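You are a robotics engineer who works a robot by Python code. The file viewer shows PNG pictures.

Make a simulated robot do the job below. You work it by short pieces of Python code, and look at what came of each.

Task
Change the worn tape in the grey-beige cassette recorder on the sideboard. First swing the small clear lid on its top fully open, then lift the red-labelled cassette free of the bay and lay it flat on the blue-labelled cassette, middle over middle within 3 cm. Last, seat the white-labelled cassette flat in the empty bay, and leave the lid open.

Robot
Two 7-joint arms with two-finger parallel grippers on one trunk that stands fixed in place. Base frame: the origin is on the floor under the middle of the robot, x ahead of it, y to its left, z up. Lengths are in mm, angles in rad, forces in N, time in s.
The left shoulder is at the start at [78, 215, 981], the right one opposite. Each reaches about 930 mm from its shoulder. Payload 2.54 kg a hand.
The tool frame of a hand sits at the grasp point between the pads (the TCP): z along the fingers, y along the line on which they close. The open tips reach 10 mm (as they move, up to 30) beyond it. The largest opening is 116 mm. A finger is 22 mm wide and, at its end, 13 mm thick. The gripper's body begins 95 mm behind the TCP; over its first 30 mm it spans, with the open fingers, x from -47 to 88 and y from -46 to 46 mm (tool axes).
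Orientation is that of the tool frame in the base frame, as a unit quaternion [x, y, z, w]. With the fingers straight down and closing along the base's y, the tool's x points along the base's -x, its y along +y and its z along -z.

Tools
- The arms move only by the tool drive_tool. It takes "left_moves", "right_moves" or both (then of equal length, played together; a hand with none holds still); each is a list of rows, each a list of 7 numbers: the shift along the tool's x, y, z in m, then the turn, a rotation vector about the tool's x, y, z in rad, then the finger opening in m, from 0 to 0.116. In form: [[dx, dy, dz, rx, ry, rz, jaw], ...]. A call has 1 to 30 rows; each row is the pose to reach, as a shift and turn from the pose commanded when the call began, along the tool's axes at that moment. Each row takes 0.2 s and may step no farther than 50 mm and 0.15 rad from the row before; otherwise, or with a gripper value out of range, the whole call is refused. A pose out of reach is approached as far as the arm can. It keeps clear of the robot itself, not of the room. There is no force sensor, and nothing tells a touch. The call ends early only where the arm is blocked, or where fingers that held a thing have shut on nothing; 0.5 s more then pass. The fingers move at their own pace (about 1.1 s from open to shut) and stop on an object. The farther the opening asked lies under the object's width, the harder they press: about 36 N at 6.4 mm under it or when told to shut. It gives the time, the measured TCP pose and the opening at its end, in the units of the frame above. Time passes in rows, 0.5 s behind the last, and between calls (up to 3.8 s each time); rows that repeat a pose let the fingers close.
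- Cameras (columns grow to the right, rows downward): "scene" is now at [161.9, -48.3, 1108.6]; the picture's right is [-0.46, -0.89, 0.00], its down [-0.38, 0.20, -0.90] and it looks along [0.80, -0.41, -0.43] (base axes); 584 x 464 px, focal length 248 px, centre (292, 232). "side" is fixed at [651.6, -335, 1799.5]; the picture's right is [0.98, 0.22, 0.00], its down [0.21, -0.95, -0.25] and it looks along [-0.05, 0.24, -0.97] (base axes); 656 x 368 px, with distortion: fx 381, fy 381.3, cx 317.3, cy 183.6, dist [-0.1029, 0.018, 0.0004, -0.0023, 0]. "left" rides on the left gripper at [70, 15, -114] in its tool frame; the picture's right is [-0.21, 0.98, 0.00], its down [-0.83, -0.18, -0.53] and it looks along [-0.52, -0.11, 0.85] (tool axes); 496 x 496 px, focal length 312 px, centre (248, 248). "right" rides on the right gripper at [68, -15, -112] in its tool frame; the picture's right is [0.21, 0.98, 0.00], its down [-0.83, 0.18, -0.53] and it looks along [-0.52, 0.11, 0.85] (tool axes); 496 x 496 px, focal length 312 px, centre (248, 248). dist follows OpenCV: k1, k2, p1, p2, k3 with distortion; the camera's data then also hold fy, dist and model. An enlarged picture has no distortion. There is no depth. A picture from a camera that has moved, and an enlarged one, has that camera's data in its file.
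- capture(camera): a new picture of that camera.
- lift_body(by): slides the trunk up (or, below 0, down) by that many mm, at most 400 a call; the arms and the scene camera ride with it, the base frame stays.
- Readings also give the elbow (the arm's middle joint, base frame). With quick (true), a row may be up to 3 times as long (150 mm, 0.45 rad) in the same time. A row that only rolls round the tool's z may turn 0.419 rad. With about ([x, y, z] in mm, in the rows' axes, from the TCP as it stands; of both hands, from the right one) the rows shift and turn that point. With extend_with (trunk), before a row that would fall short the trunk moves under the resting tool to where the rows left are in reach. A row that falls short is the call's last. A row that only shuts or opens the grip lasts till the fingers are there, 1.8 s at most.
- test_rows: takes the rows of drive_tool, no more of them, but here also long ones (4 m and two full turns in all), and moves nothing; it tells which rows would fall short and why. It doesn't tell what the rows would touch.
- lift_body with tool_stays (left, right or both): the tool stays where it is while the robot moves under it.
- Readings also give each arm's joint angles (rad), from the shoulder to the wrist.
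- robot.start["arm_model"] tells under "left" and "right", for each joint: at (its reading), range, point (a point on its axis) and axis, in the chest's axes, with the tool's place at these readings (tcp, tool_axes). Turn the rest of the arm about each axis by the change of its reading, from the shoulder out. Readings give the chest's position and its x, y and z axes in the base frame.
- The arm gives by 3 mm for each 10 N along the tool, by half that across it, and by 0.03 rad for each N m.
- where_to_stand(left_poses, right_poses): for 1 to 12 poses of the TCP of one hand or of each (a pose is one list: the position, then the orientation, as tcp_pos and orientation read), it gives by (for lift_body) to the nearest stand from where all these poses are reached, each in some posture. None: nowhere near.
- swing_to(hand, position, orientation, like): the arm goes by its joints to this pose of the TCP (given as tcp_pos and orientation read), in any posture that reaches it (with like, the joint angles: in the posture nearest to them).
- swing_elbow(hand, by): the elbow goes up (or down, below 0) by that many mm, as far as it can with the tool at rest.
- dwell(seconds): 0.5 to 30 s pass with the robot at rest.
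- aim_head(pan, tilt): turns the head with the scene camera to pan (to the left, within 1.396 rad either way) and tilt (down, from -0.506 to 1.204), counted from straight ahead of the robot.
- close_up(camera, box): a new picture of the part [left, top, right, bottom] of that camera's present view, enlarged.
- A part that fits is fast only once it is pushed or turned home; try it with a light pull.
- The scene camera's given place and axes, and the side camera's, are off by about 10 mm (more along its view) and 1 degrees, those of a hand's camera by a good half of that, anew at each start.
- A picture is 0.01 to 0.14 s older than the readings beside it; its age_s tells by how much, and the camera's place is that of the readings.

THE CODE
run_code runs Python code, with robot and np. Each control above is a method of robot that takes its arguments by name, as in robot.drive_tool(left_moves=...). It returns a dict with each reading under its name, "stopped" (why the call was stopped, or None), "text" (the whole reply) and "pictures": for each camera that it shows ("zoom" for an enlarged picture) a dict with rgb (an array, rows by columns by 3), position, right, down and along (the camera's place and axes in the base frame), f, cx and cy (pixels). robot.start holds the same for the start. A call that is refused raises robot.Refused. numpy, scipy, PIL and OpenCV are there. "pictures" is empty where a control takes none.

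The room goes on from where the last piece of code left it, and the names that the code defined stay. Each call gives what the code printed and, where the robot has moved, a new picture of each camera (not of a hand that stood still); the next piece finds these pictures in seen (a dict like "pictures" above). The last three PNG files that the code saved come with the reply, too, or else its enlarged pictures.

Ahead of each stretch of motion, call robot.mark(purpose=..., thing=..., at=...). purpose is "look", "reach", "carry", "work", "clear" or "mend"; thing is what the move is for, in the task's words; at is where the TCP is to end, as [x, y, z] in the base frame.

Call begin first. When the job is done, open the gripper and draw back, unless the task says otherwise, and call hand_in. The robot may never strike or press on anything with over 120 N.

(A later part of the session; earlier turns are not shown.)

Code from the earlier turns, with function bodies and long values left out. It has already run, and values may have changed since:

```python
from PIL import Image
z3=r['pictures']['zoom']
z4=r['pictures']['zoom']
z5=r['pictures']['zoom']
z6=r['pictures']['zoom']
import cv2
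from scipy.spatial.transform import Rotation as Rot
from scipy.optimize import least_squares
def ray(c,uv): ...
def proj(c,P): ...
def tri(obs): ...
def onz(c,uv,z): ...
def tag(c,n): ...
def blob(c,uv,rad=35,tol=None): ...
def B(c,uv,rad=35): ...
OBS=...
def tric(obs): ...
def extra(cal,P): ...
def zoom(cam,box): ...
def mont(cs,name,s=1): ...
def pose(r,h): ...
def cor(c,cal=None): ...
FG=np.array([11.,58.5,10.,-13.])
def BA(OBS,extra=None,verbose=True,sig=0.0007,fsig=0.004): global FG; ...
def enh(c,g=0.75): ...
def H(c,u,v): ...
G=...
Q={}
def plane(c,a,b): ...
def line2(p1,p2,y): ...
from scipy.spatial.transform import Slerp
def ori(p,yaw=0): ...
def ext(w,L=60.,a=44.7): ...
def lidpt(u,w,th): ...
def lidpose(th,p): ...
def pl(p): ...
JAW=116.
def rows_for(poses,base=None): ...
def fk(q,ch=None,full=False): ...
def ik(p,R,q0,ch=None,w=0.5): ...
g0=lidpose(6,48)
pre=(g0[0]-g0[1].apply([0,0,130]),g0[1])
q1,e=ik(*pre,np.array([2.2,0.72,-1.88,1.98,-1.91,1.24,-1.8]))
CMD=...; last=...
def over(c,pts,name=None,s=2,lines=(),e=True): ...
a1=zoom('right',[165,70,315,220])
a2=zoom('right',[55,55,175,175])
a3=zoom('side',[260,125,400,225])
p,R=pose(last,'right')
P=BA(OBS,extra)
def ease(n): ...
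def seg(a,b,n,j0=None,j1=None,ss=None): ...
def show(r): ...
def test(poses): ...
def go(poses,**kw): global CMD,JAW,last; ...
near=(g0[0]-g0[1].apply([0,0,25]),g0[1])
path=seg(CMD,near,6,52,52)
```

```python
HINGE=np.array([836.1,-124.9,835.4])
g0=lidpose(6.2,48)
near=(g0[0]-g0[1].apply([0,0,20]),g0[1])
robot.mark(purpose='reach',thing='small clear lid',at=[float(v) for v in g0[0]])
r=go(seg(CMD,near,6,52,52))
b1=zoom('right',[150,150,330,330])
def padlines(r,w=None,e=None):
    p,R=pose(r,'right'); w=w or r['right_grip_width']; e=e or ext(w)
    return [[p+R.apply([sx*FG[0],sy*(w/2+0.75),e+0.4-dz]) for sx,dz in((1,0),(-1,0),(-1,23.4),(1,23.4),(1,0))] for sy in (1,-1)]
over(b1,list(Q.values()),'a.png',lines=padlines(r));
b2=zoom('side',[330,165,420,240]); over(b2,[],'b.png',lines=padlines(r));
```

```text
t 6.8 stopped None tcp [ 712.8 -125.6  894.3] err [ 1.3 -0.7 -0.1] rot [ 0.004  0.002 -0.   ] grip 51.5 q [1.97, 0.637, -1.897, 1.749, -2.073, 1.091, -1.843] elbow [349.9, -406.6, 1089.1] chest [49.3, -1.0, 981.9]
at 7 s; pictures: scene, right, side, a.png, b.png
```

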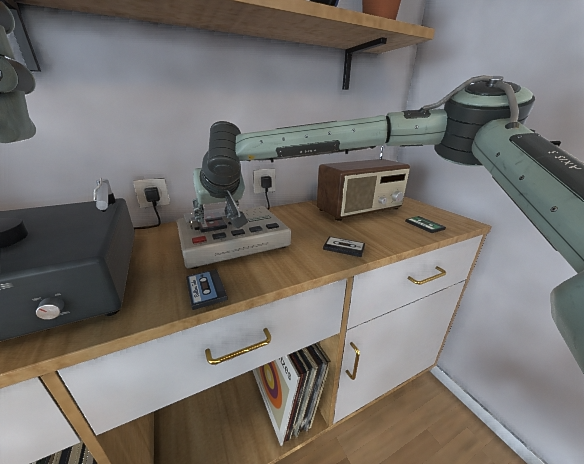

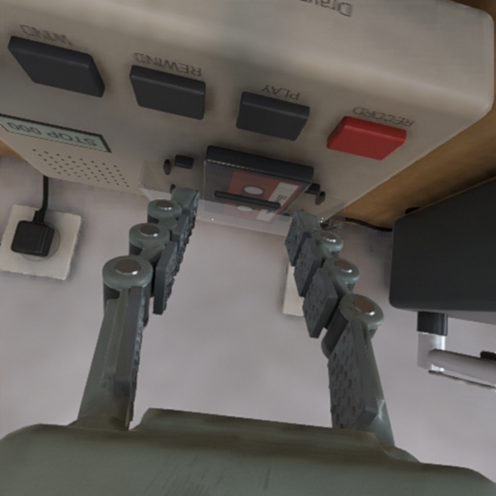

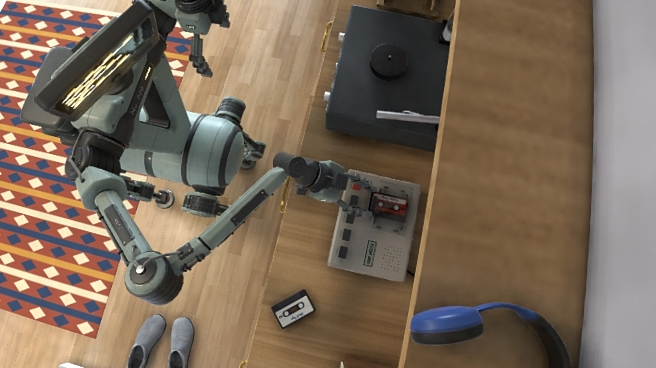

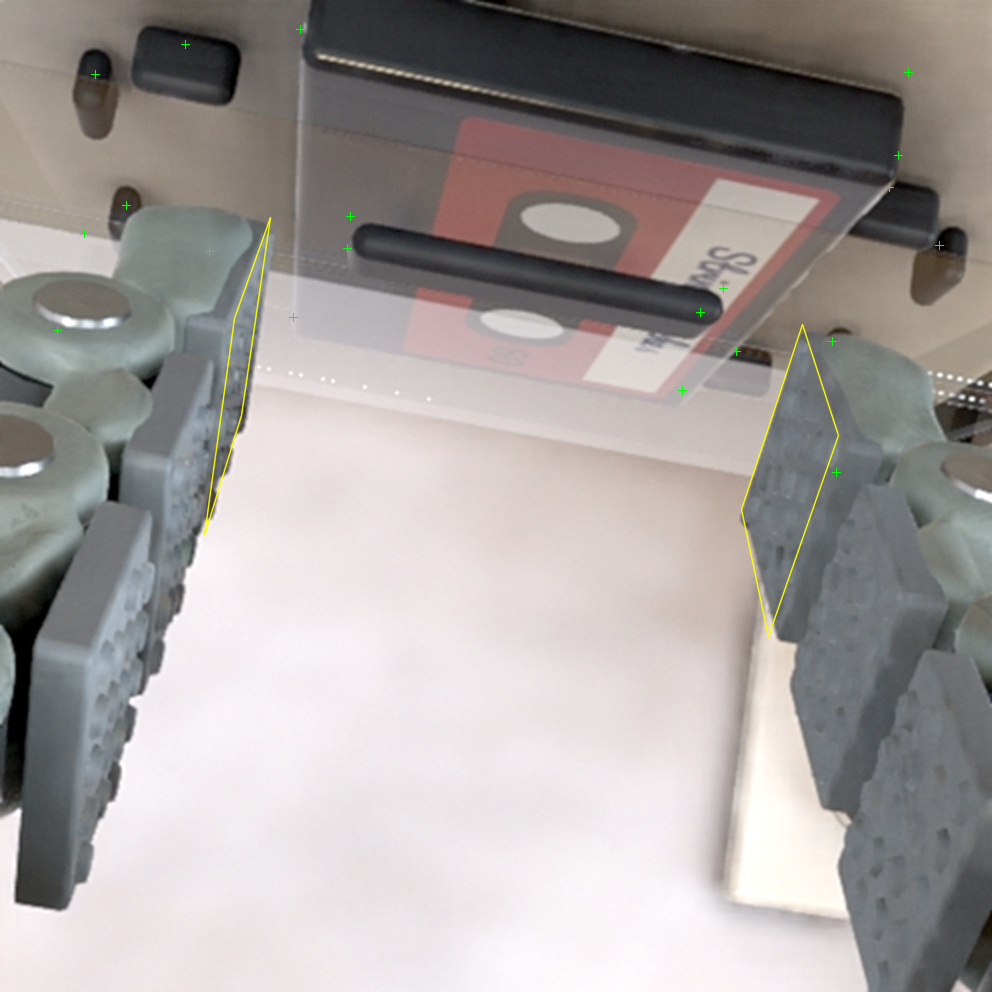

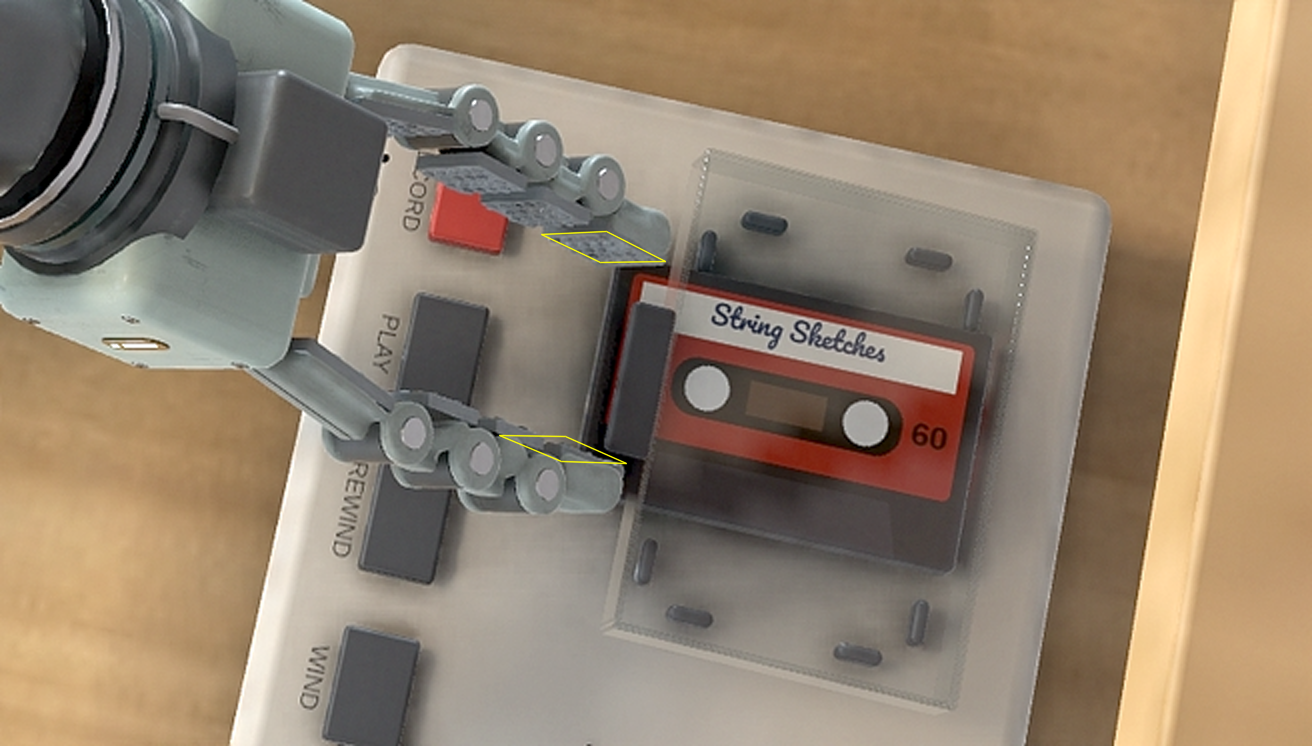

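```python
def locate(r,obs,sp=1.5,sr=0.003):
    p,R=pose(r,'right')
    def f(x):
        dR=Rot.from_rotvec(x[3:]); res=list(x[:3]/sp)+list(x[3:]/sr)
        for (c,uv),X in obs:
            o,d=ray(cor(c),uv); o=p+x[:3]+dR.apply(o-p); d=dR.apply(d)
            v=X-o; res+=list((v-d*(v@d))/0.3)
        return res
    s=least_squares(f,np.zeros(6),loss='soft_l1',x_scale=[1,1,1,.003,.003,.003])
    print('vs reading',s.x[:3].round(2),s.x[3:].round(4),'res',(np.linalg.norm(s.fun[6:].reshape(-1,3),axis=1)*0.3).round(1))
    pa,Ra=p+s.x[:3],Rot.from_rotvec(s.x[3:])*R
    print('vs cmd',(pa-CMD[0]).round(2),(Ra*CMD[1].inv()).as_rotvec().round(4))
    return pa,Ra
act=locate(last,[(B(b1,(285.5,111)),P['r_hub_front']),(H(b1,522,324),P['r_hub_back']),(H(b1,186,65),P['peg_FR']),(H(b1,95,94),P['peg_RF']),(H(b1,939,266),P['peg_LF']),
  (H(b1,538,274),(Q['tab_FL']+Q['tab_FR']+Q['tab_BL']+Q['tab_BR'])/4-[0,0,0.5])])
tabc,e=tric([H(b1,538,280),H(a1,530,529),H(z4,459,339),H(z5,620,451),H(z3,587,447),H(z6,443,457)]); print('tab centre',tabc,e)
print('tab centre in tool frame',act[1].inv().apply(tabc-act[0]), 'model',lidpt(94.5,13.5,6.2),lidpt(89,16,6.2),lidpt(89,0,6.2))
```

```text
vs reading [-0.21 -0.51 -2.33] [-0.     0.002  0.001] res [0.3 0.1 0.1 0.1 0.2 1.3]
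vs cmd [ 1.07 -1.21 -2.45] [0.004 0.004 0.001]
tab centre [ 743.326 -124.617  860.127] [1.663 0.784 0.695 0.135 0.629 0.219]
tab centre in tool frame [ 2.944  1.335 44.162] model [ 743.611 -124.9    859.027] [ 749.349 -124.9    860.918] [ 747.621 -124.9    845.012]
at 7 s; pictures: none, as the robot has not moved
```

```python
OFF=np.array([1.1,-1.1,-2.3])
def cm(pz): return (pz[0]-OFF,pz[1])
path=seg(CMD,cm(g0),4,52,52)
path+=[(*cm(g0),38.3)]
r=go(path)
def lidlines(th):
    L=[]
    for y in (64,-64): L.append([lidpt(u,w,th)+[0,y,0] for u,w in((0,0),(89,0),(89,16),(0,16),(0,0))])
    for y in (20,-20): L.append([lidpt(u,w,th)+[0,y,0] for u,w in((89,11.5),(99.7,11.5),(99.7,15.5),(89,15.5),(89,11.5))])
    return L
c1=zoom('right',[170,140,320,290]); over(c1,[P['r_hub_front'],P['r_hub_back']],'a.png',lines=lidlines(6.2));
c2=zoom('side',[350,172,420,234]); over(c2,[],'b.png');
c3=zoom('scene',[178,185,262,251]); over(c3,[],'c.png');
```

```text
t 8.5 stopped None tcp [ 723.9 -125.5  884.2] err [-1.4 -1.7  0.9] rot [ 0.003  0.002 -0.003] grip 40.0 q [1.958, 0.611, -1.923, 1.703, -2.082, 1.056, -1.84] elbow [357.3, -398.9, 1086.8] chest [49.1, -1.1, 982.0]
at 9 s; pictures: scene, right, side, a.png, b.png, c.png
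```

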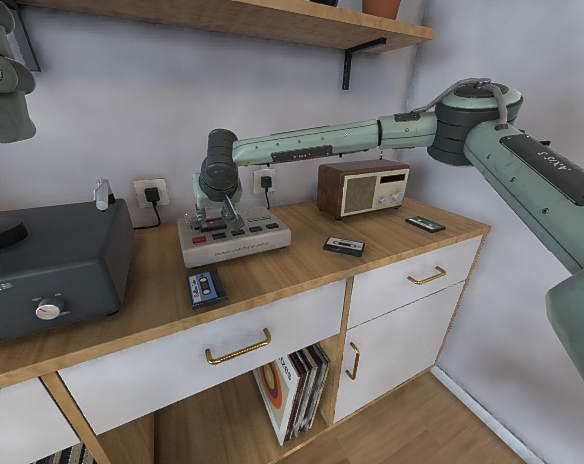

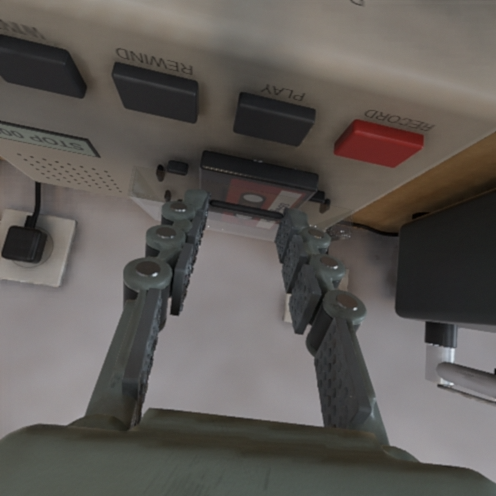

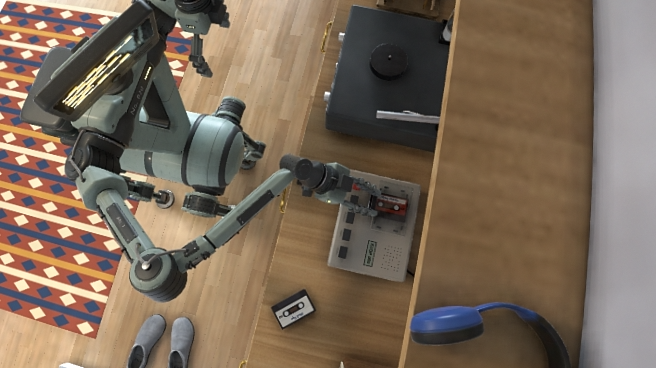

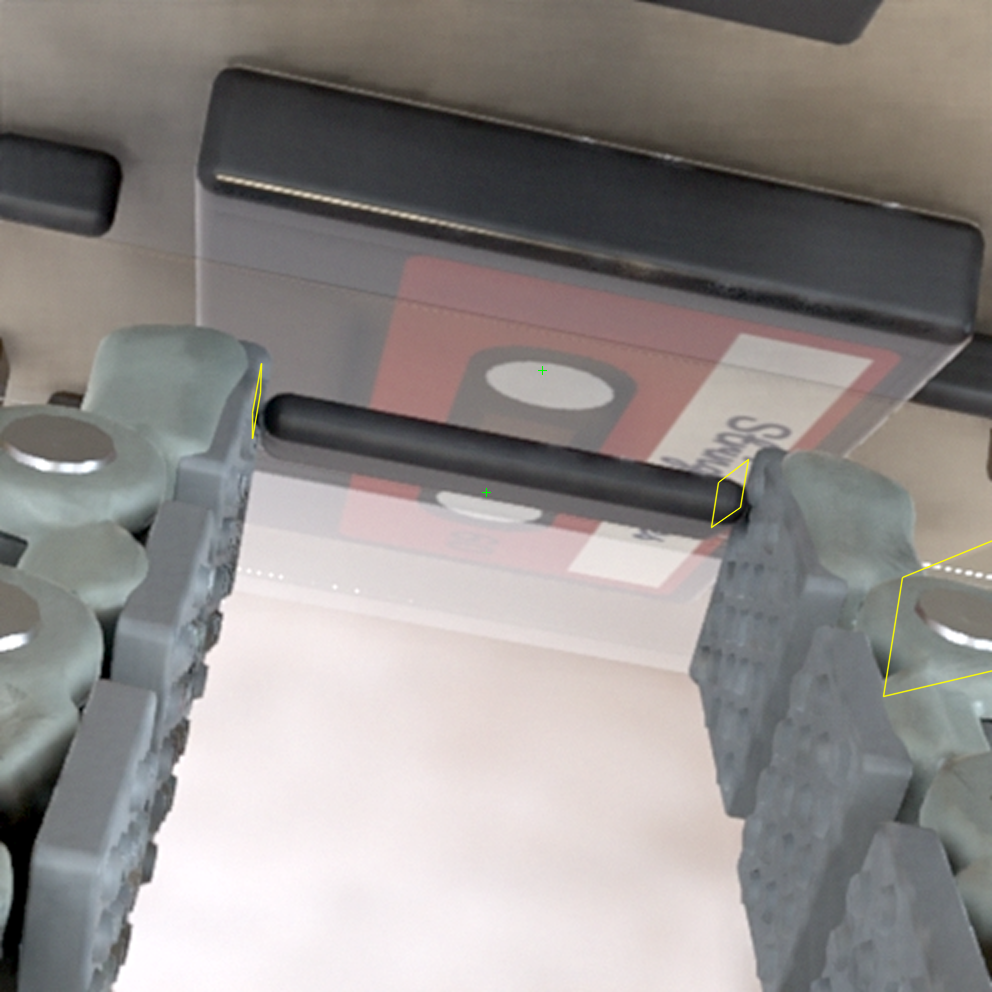

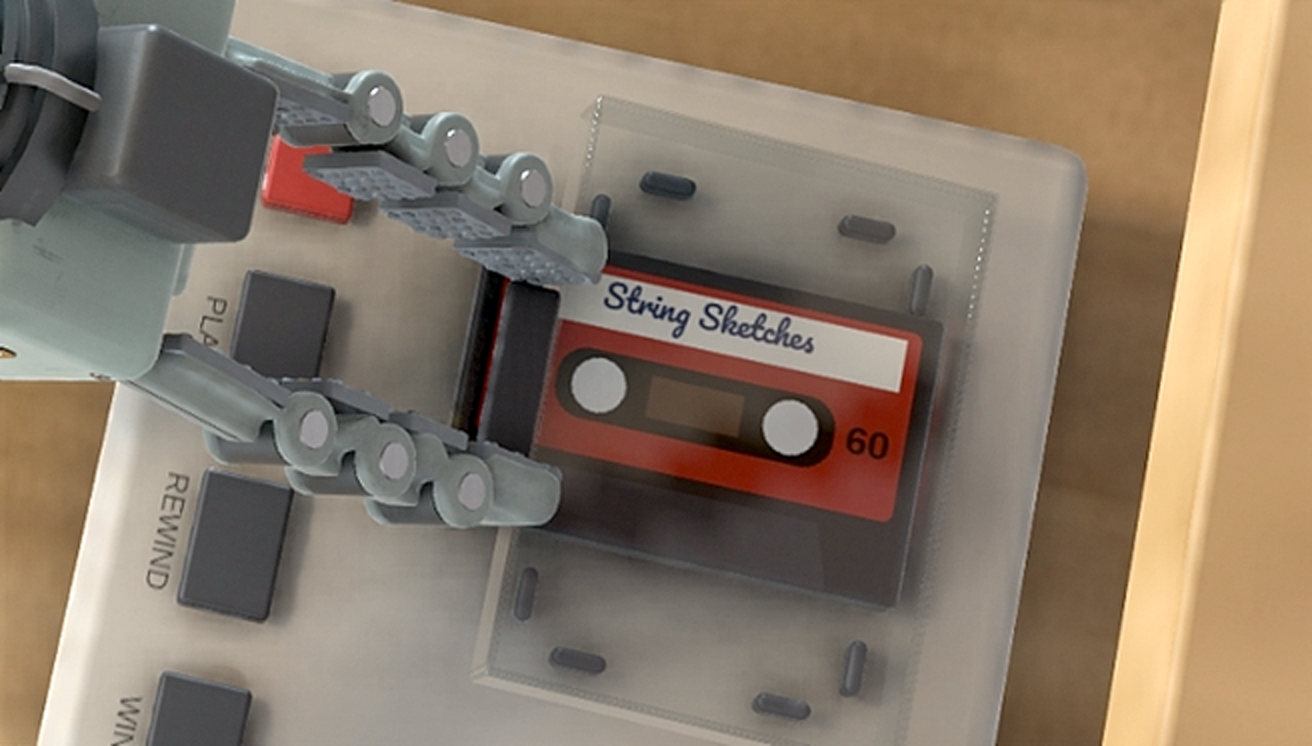

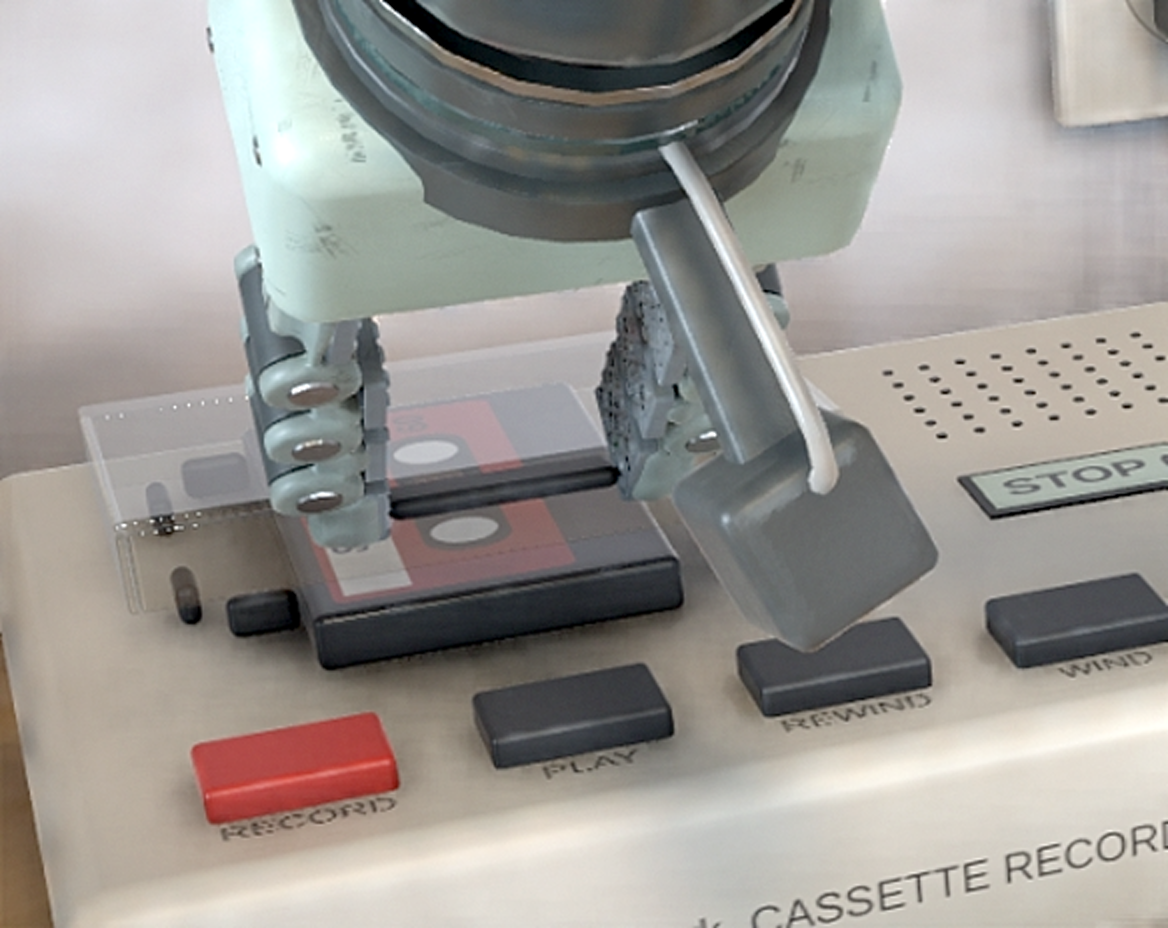

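```python
act=locate(last,[(H(c1,550,384),P['r_hub_front']),(H(c1,491,505),P['r_hub_back'])])
def pit(th): return float(np.interp(th,[6.2,80,90,100,110,120],[48,37,37,41,45,47]))
def arc(t0,t1,n,j=38.3): return [(*cm(lidpose(t0+(t1-t0)*s,pit(t0+(t1-t0)*s))),j) for s in ease(n)]
robot.mark(purpose='work',thing='small clear lid',at=[float(v) for v in lidpose(100,41)[0]])
r=go(arc(6.2,60,10))
def look3(th):
    global c1,c2,c3
    c1=zoom('right',[170,140,320,290]); over(c1,[],'a.png',lines=lidlines(th));
    c2=zoom('side',[358,172,428,234]); over(c2,[P['r_hub_front'],P['peg_LF']],'b.png',lines=lidlines(th));
    c3=zoom('left',[130,355,250,475]); over(c3,[P['r_hub_front'],P['peg_LF']],'c.png',lines=lidlines(th));
look3(60)
```

```text
vs reading [-0.06 -0.84 -1.18] [-0.     0.001  0.   ] res [0.1 0.1]
vs cmd [-1.45 -2.54 -0.31] [ 0.003  0.002 -0.003]
t 10.8 stopped None tcp [ 787.  -125.4  953.6] err [ 0.6 -1.6  1.9] rot [-0.002  0.002 -0.001] grip 40.0 q [1.976, 0.438, -1.815, 1.237, -1.717, 1.143, -2.278] elbow [377.0, -345.6, 1105.0] chest [49.1, -1.2, 982.0]
at 11 s; pictures: scene, right, side, a.png, b.png, c.png
```

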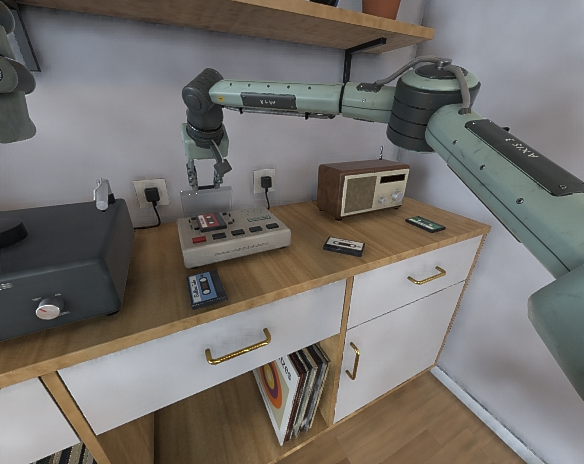

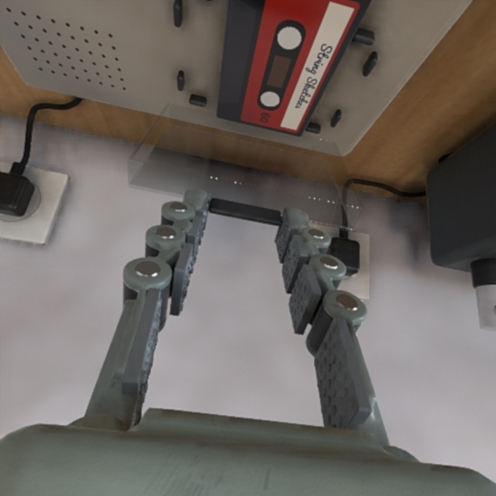

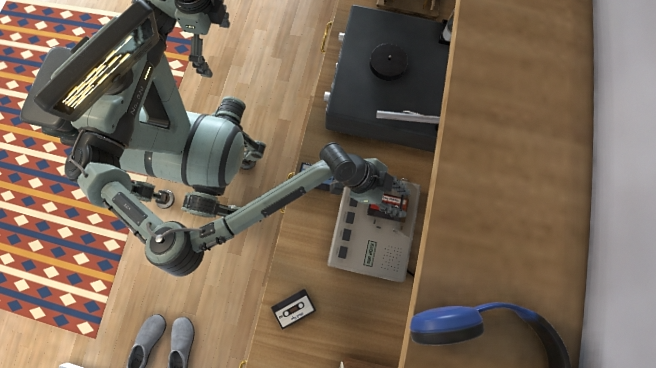

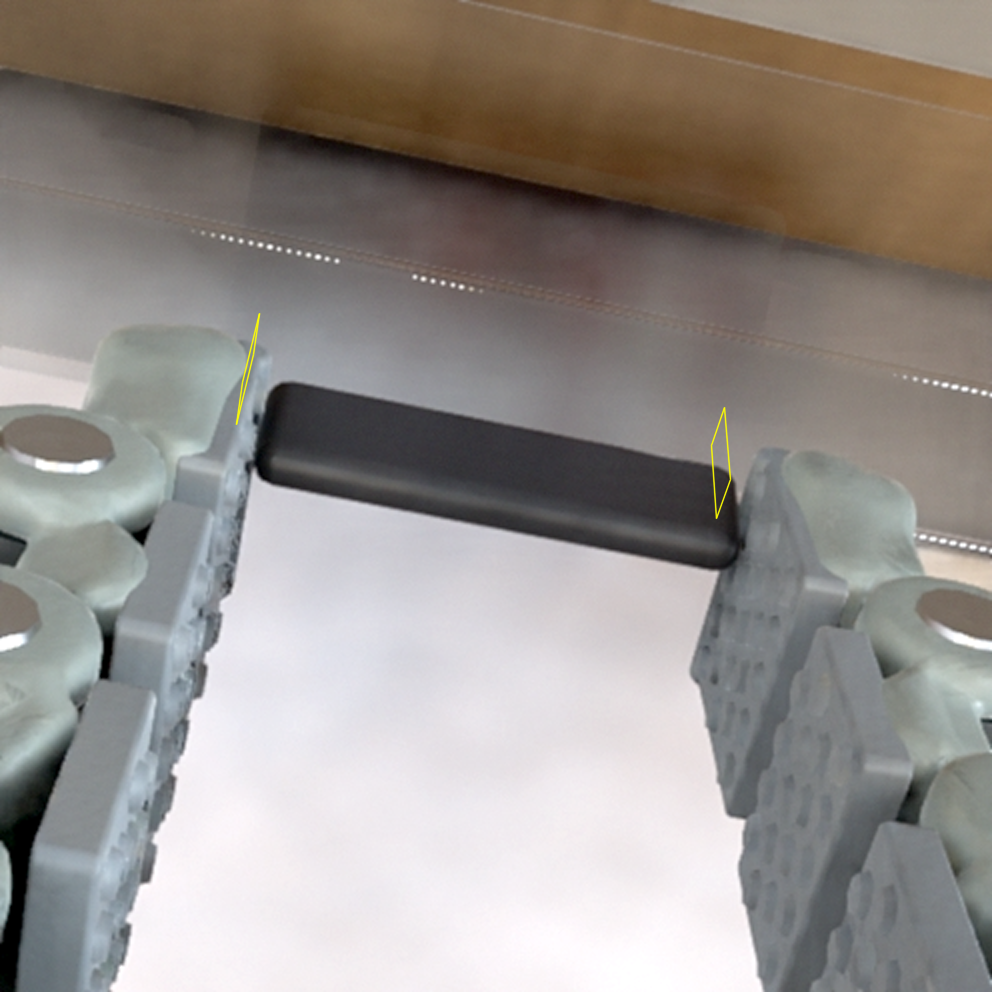

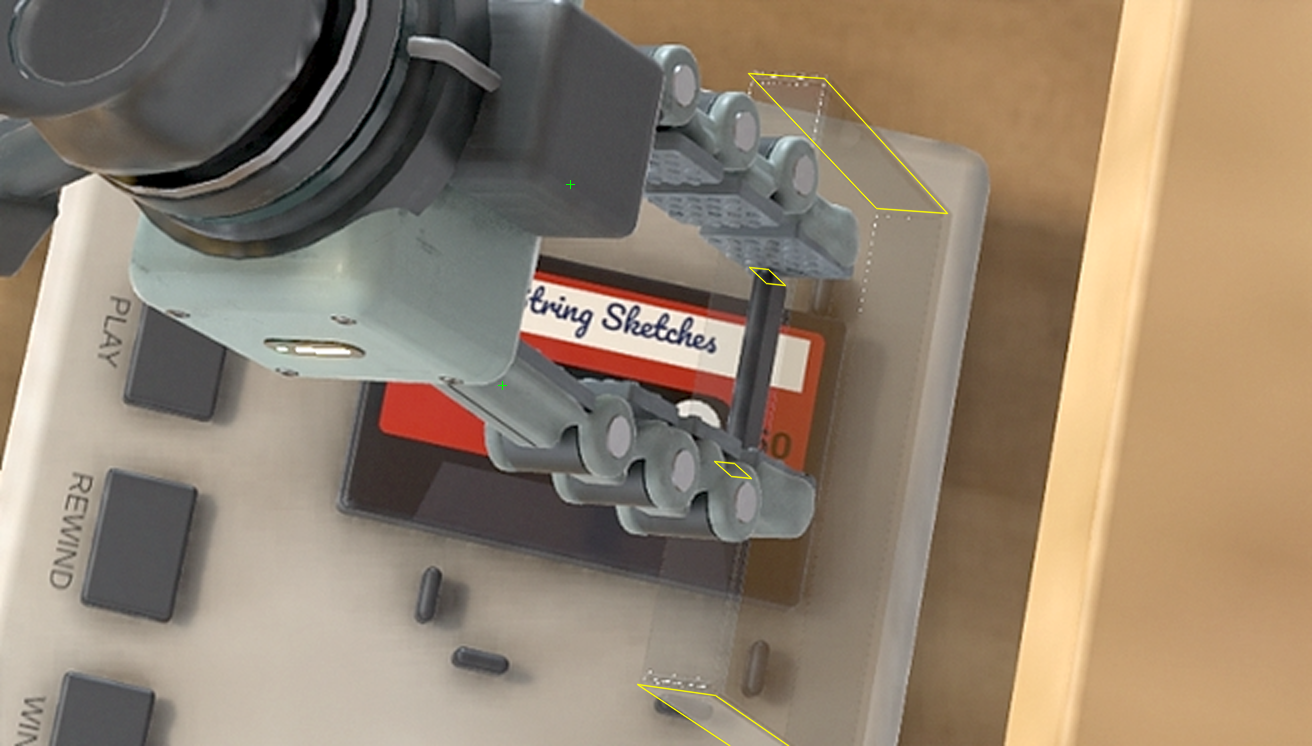

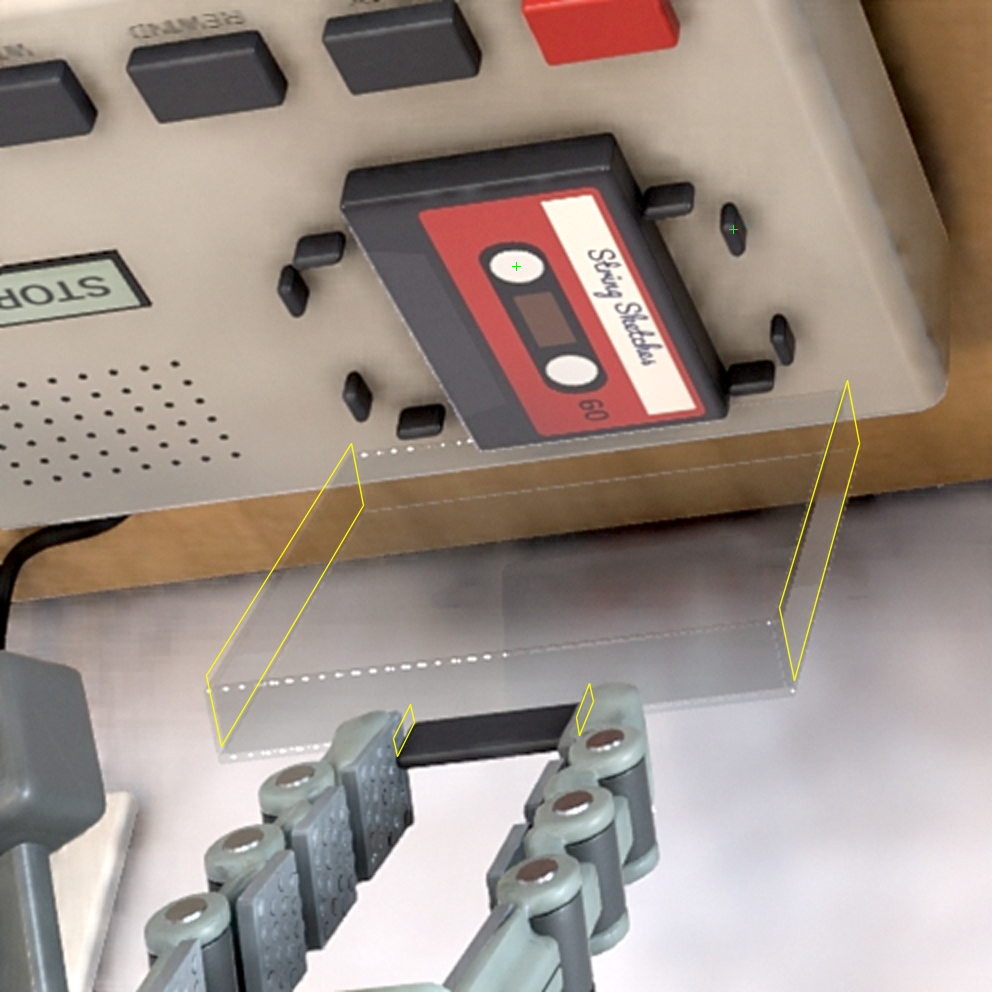

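```python
c4=zoom('scene',[168,172,252,238]); over(c4,[],'a.png',lines=lidlines(60))
A={'FL_top':tric([H(c3,798,694),H(c2,827,73)]),'FL_bot':tric([H(c3,782,619),H(c2,749,69)]),'FR_top':tric([H(c3,218,762),H(c2,717,694)]),'FR_bot':tric([H(c3,205,689),H(c2,638,683)])}
for k,v in A.items(): print(k,v)
t1=(A['FL_top'][0]+A['FR_top'][0])/2; b1_=(A['FL_bot'][0]+A['FR_bot'][0])/2
def ony(c,uv,y):
    o,d=ray(cor(c),uv);return o+d*(y-o[1])/d[1]
print(t1,b1_,ony(c3,(351/2,455/2),-188.9),ony(c3,(363/2,519/2),-188.9))
c5=zoom('right',[115,85,235,205]); over(c5,[P['peg_BR'],P['peg_RB']],'b.png',lines=lidlines(60));
```

```text
FL_top (array([805.46 , -60.163, 923.064]), array([0.312, 0.312]))
FL_bot (array([791.235, -60.349, 914.994]), array([0.258, 0.258]))
FR_top (array([ 805.317, -188.913,  923.553]), array([0.179, 0.179]))
FR_bot (array([ 791.326, -188.707,  915.315]), array([0.328, 0.328]))
[ 805.388 -124.538  923.309] [ 791.28  -124.528  915.154] [ 837.329 -188.9    837.554] [ 851.18  -188.9    846.091]
at 11 s; pictures: a.png, b.png
```

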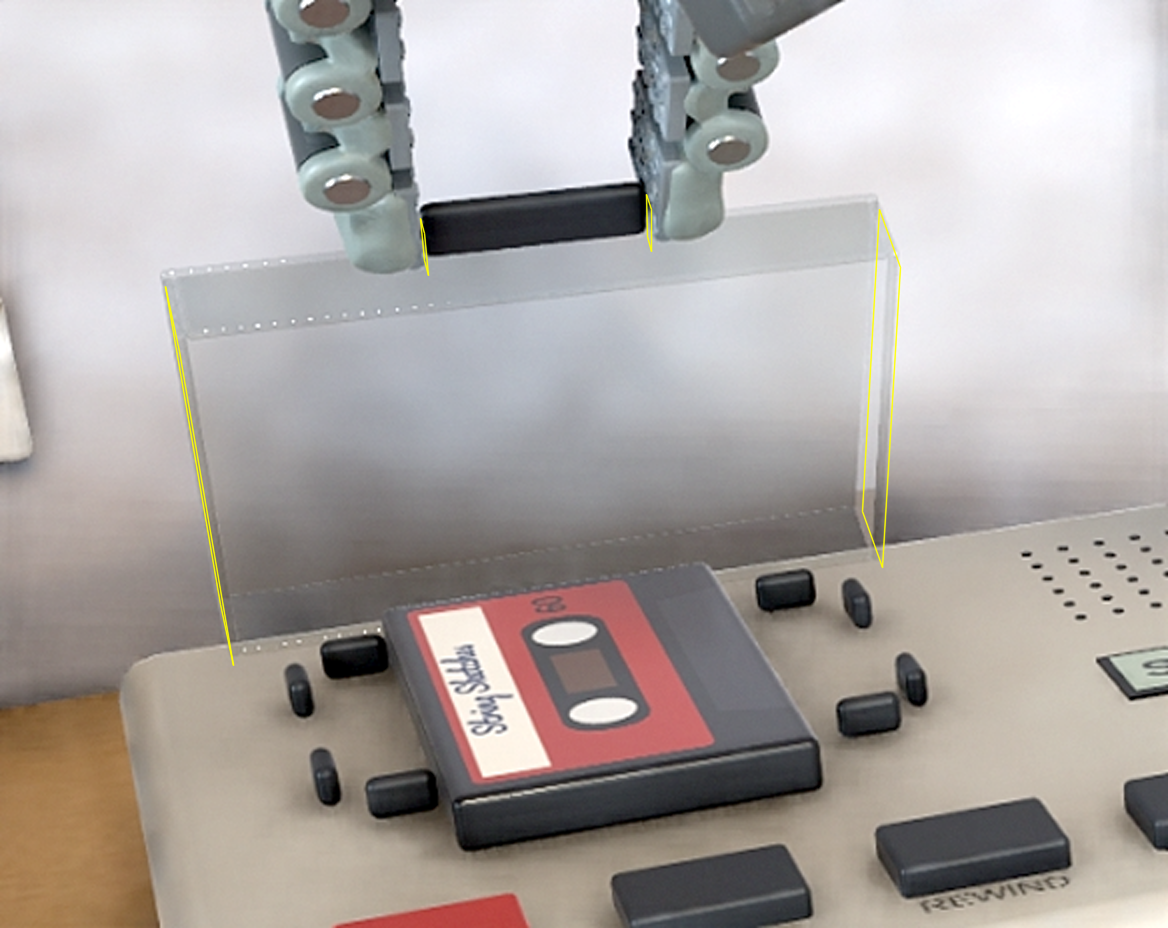

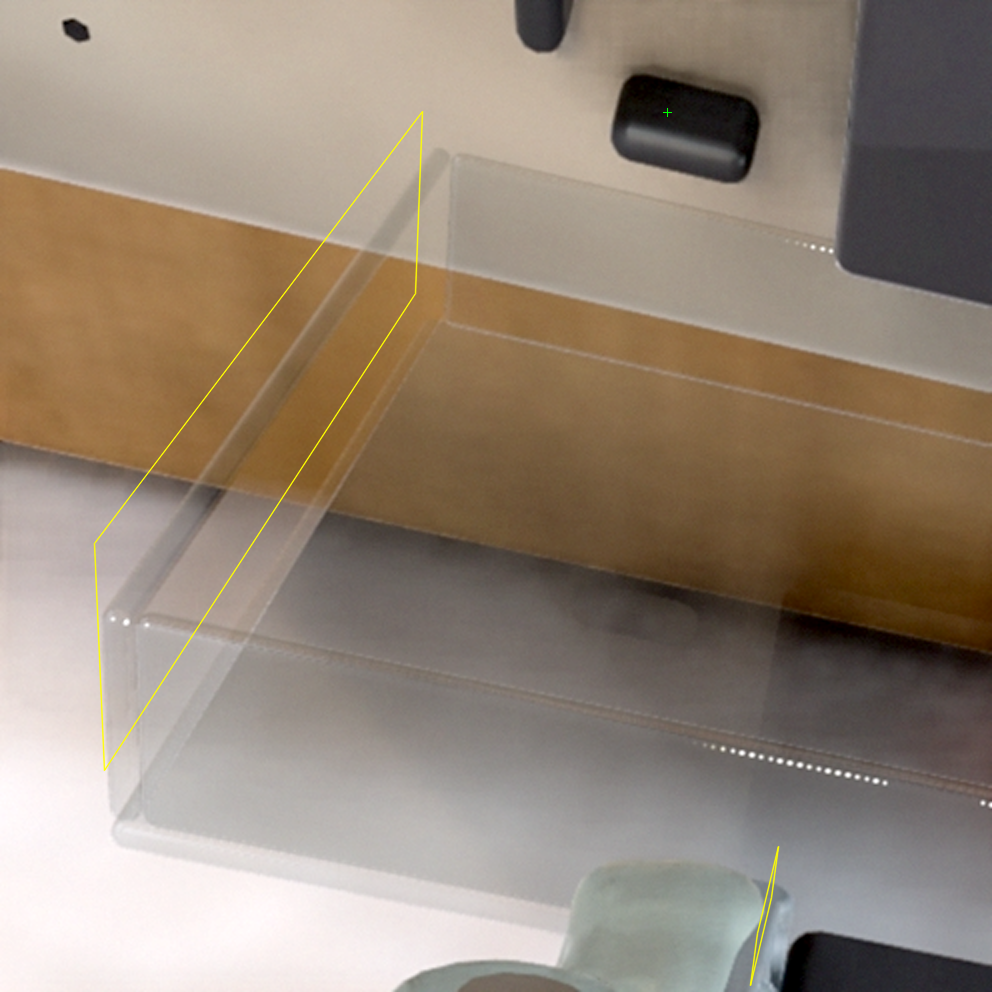

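```python
HINGE=np.array([839.0,-124.8,836.2])
def lidpt(u,w,th):
    u=u+3.0; w=w-0.9; t=np.radians(th); return HINGE+np.array([-u*np.cos(t)+w*np.sin(t),0,u*np.sin(t)+w*np.cos(t)])
print(lidpt(89,16,6.2),lidpt(89,0,6.2),lidpt(0,16,6.2),lidpt(89,16,59.6),lidpt(89,0,59.6))
OFF=np.array([0.3,-1.8,-1.5])
r=go(arc(60,97.5,8))
def look3(th):
    global c1,c2,c3
    c1=zoom('right',[170,140,320,290]); over(c1,[],'a.png',lines=[]);
    c2=zoom('side',[375,172,445,234]); over(c2,[P['r_hub_front'],P['peg_RF']],'b.png',lines=lidlines(th));
    c3=zoom('left',[130,365,250,485]); over(c3,[P['r_hub_front'],P['peg_LF']],'c.png',lines=lidlines(th));
look3(97.5)
```

```text
[ 749.169 -124.8    861.148] [ 747.441 -124.8    845.241] [ 837.648 -124.8    851.536] [ 805.469 -124.8    923.192] [ 791.669 -124.8    915.096]
t 12.9 stopped None tcp [ 851.  -125.4  960.3] err [-1.1 -2.4  1.9] rot [0.    0.008 0.   ] grip 40.0 q [1.899, 0.251, -1.77, 0.81, -1.639, 1.126, -2.534] elbow [406.7, -285.5, 1090.6] chest [47.7, 0.2, 981.5]
at 13 s; pictures: scene, right, side, a.png, b.png, c.png
```

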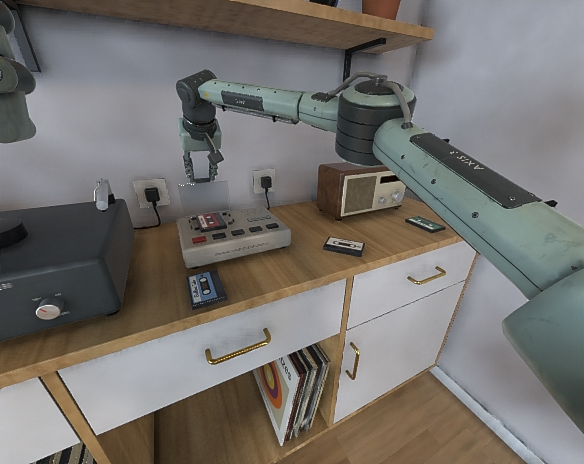

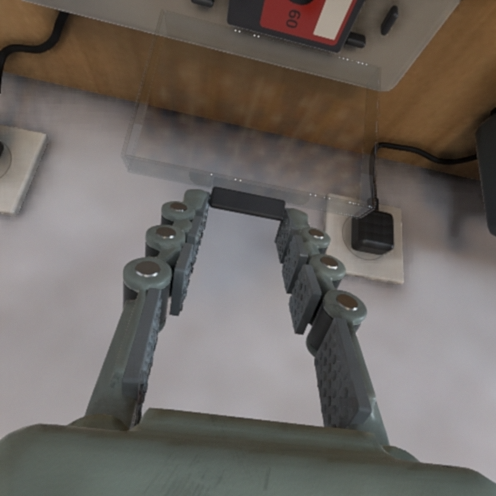

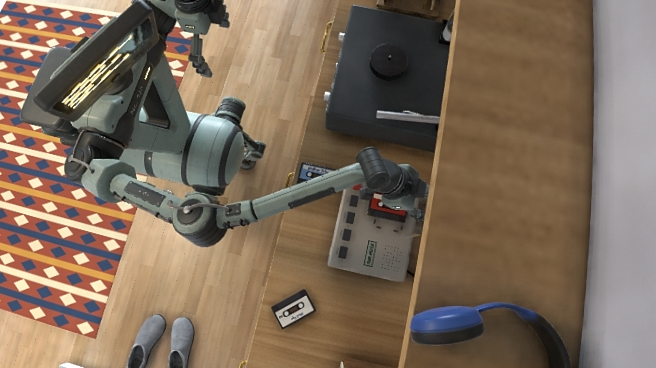

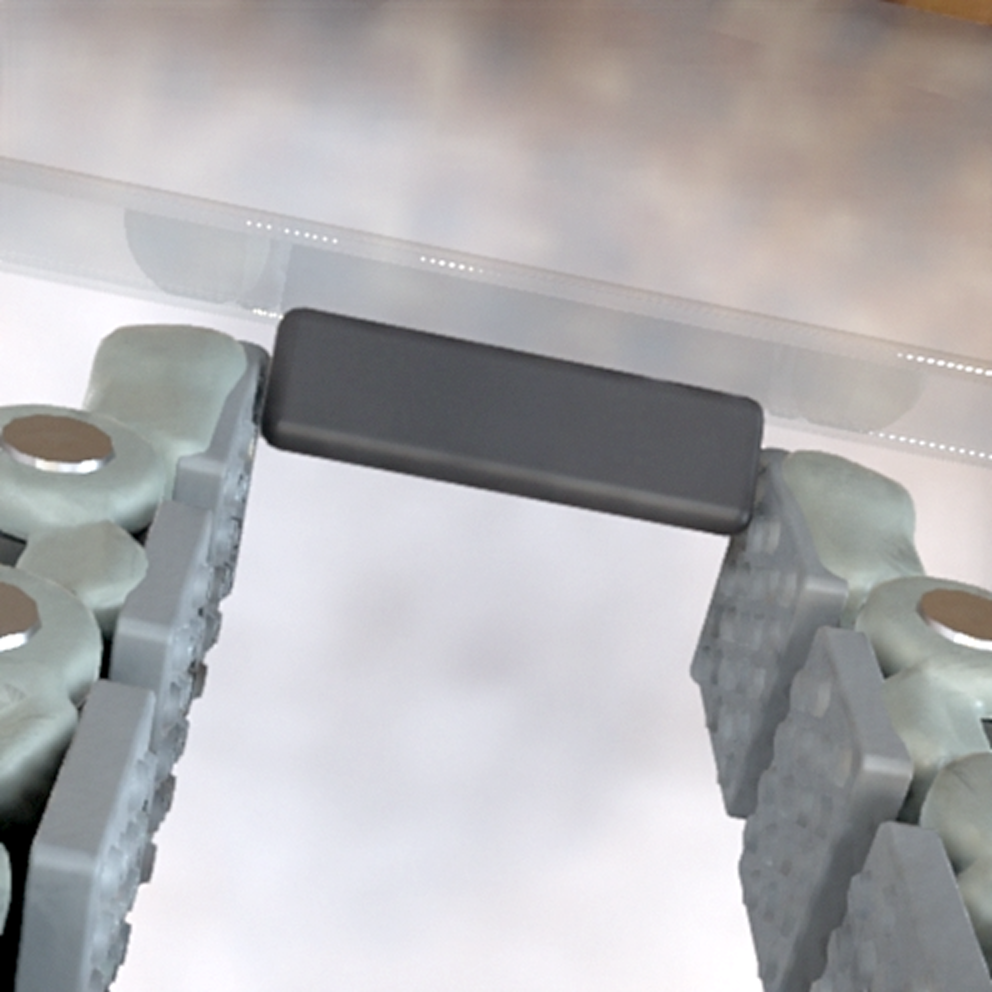

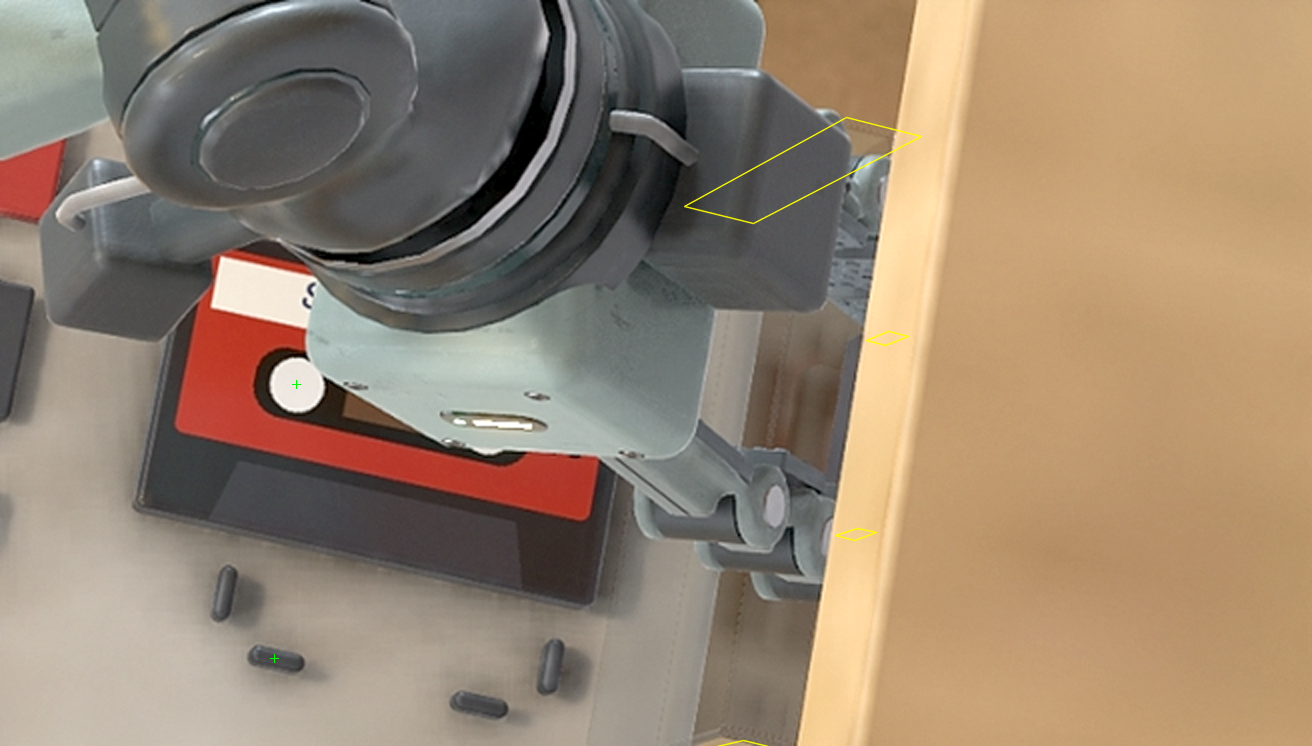

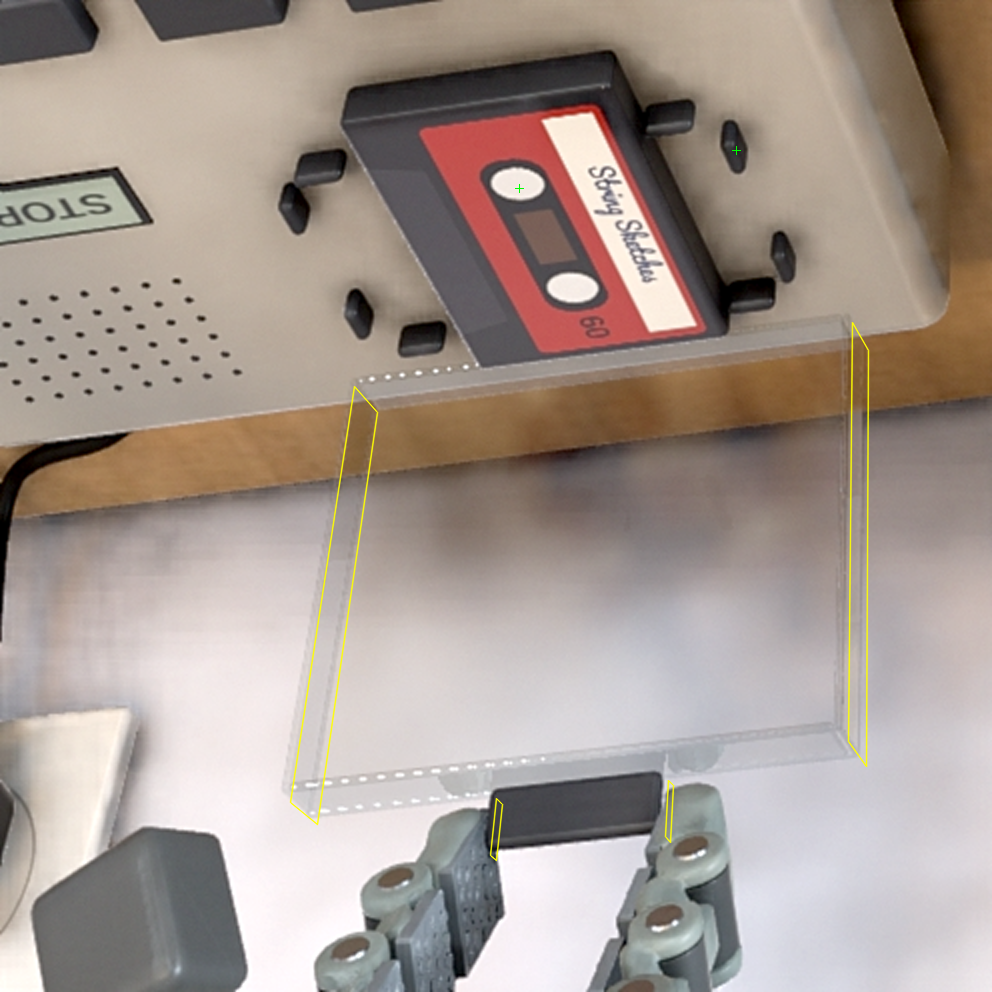

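```python
def lidang(c,uv,u,w,y):
    f=lambda th:np.linalg.norm(proj(cor(c),lidpt(u,w,th)+[0,y,0])-np.array(uv))
    ths=np.arange(50,130,0.1); e=[f(t) for t in ths]; return ths[int(np.argmin(e))].round(1),min(e).round(1)
d1=zoom('side',[385,195,455,257]); over(d1,[P['peg_RB'],P['peg_RF']],'a.png',lines=lidlines(94.5))
d2=zoom('right',[110,0,410,300]); over(d2,[P[k] for k in P],'b.png',lines=lidlines(94.5))
d3=zoom('scene',[160,160,244,226]); over(d3,[P[k] for k in P],'c.png',lines=lidlines(94.5)+padlines(last))
p,R=pose(last,'right')
for uv,y in [((764,403),20),((747,525),20),((279,311),-20),((262,440),-20)]:
    o,d=ray(cor(c1),np.array(uv)/2); o=R.inv().apply(o-p); d=R.inv().apply(d); print((o+d*(y-o[1])/d[1]).round(1))
for th in (94.5,97.5): print(th,[R.inv().apply(lidpt(u,w,th)-p).round(1) for u,w in ((89,12.5),(99.7,12.5))])
print(last['text'])
```

```text
[20.  20.  18.1]
[12.7 20.  11.6]
[-17.3 -20.  112.8]
[-43.5 -20.  131.9]
94.5 [array([16. ,  0.6, 30. ]), array([ 8.5,  0.6, 22.3])]
97.5 [array([13. ,  0.6, 33.9]), array([ 5.2,  0.6, 26.6])]
time_s: 12.9
left_tcp_pos: [322.8, 84.5, 1096.6]
left_orientation: [0.0, 1.0, 0.0, 0.001]
left_grip_width: 116.1
left_joint angles: [2.227, 0.56, -1.197, 1.85, -0.754, 2.011, -1.546]
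left_elbow: [315.4, 384.7, 1173.9]
right_tcp_pos: [851.0, -125.4, 960.3]
right_orientation: [0.0, 0.941, 0.0, 0.338]
right_grip_width: 40.0
right_joint angles: [1.899, 0.251, -1.77, 0.81, -1.639, 1.126, -2.534]
right_elbow: [406.7, -285.5, 1090.6]
right joints allow a turn about the tool's z of: [5.585, -0.349]
trunk travel left (down, up): [-218.0, 71.0]
chest position: [47.7, 0.2, 981.5]
chest axes: [[1.0, 0.0, 0.0008], [0.0, 1.0, 0.0004], [-0.0008, -0.0004, 1.0]]
head pan, tilt: [-0.475, 0.445]
at 13 s; pictures: a.png, b.png, c.png
```

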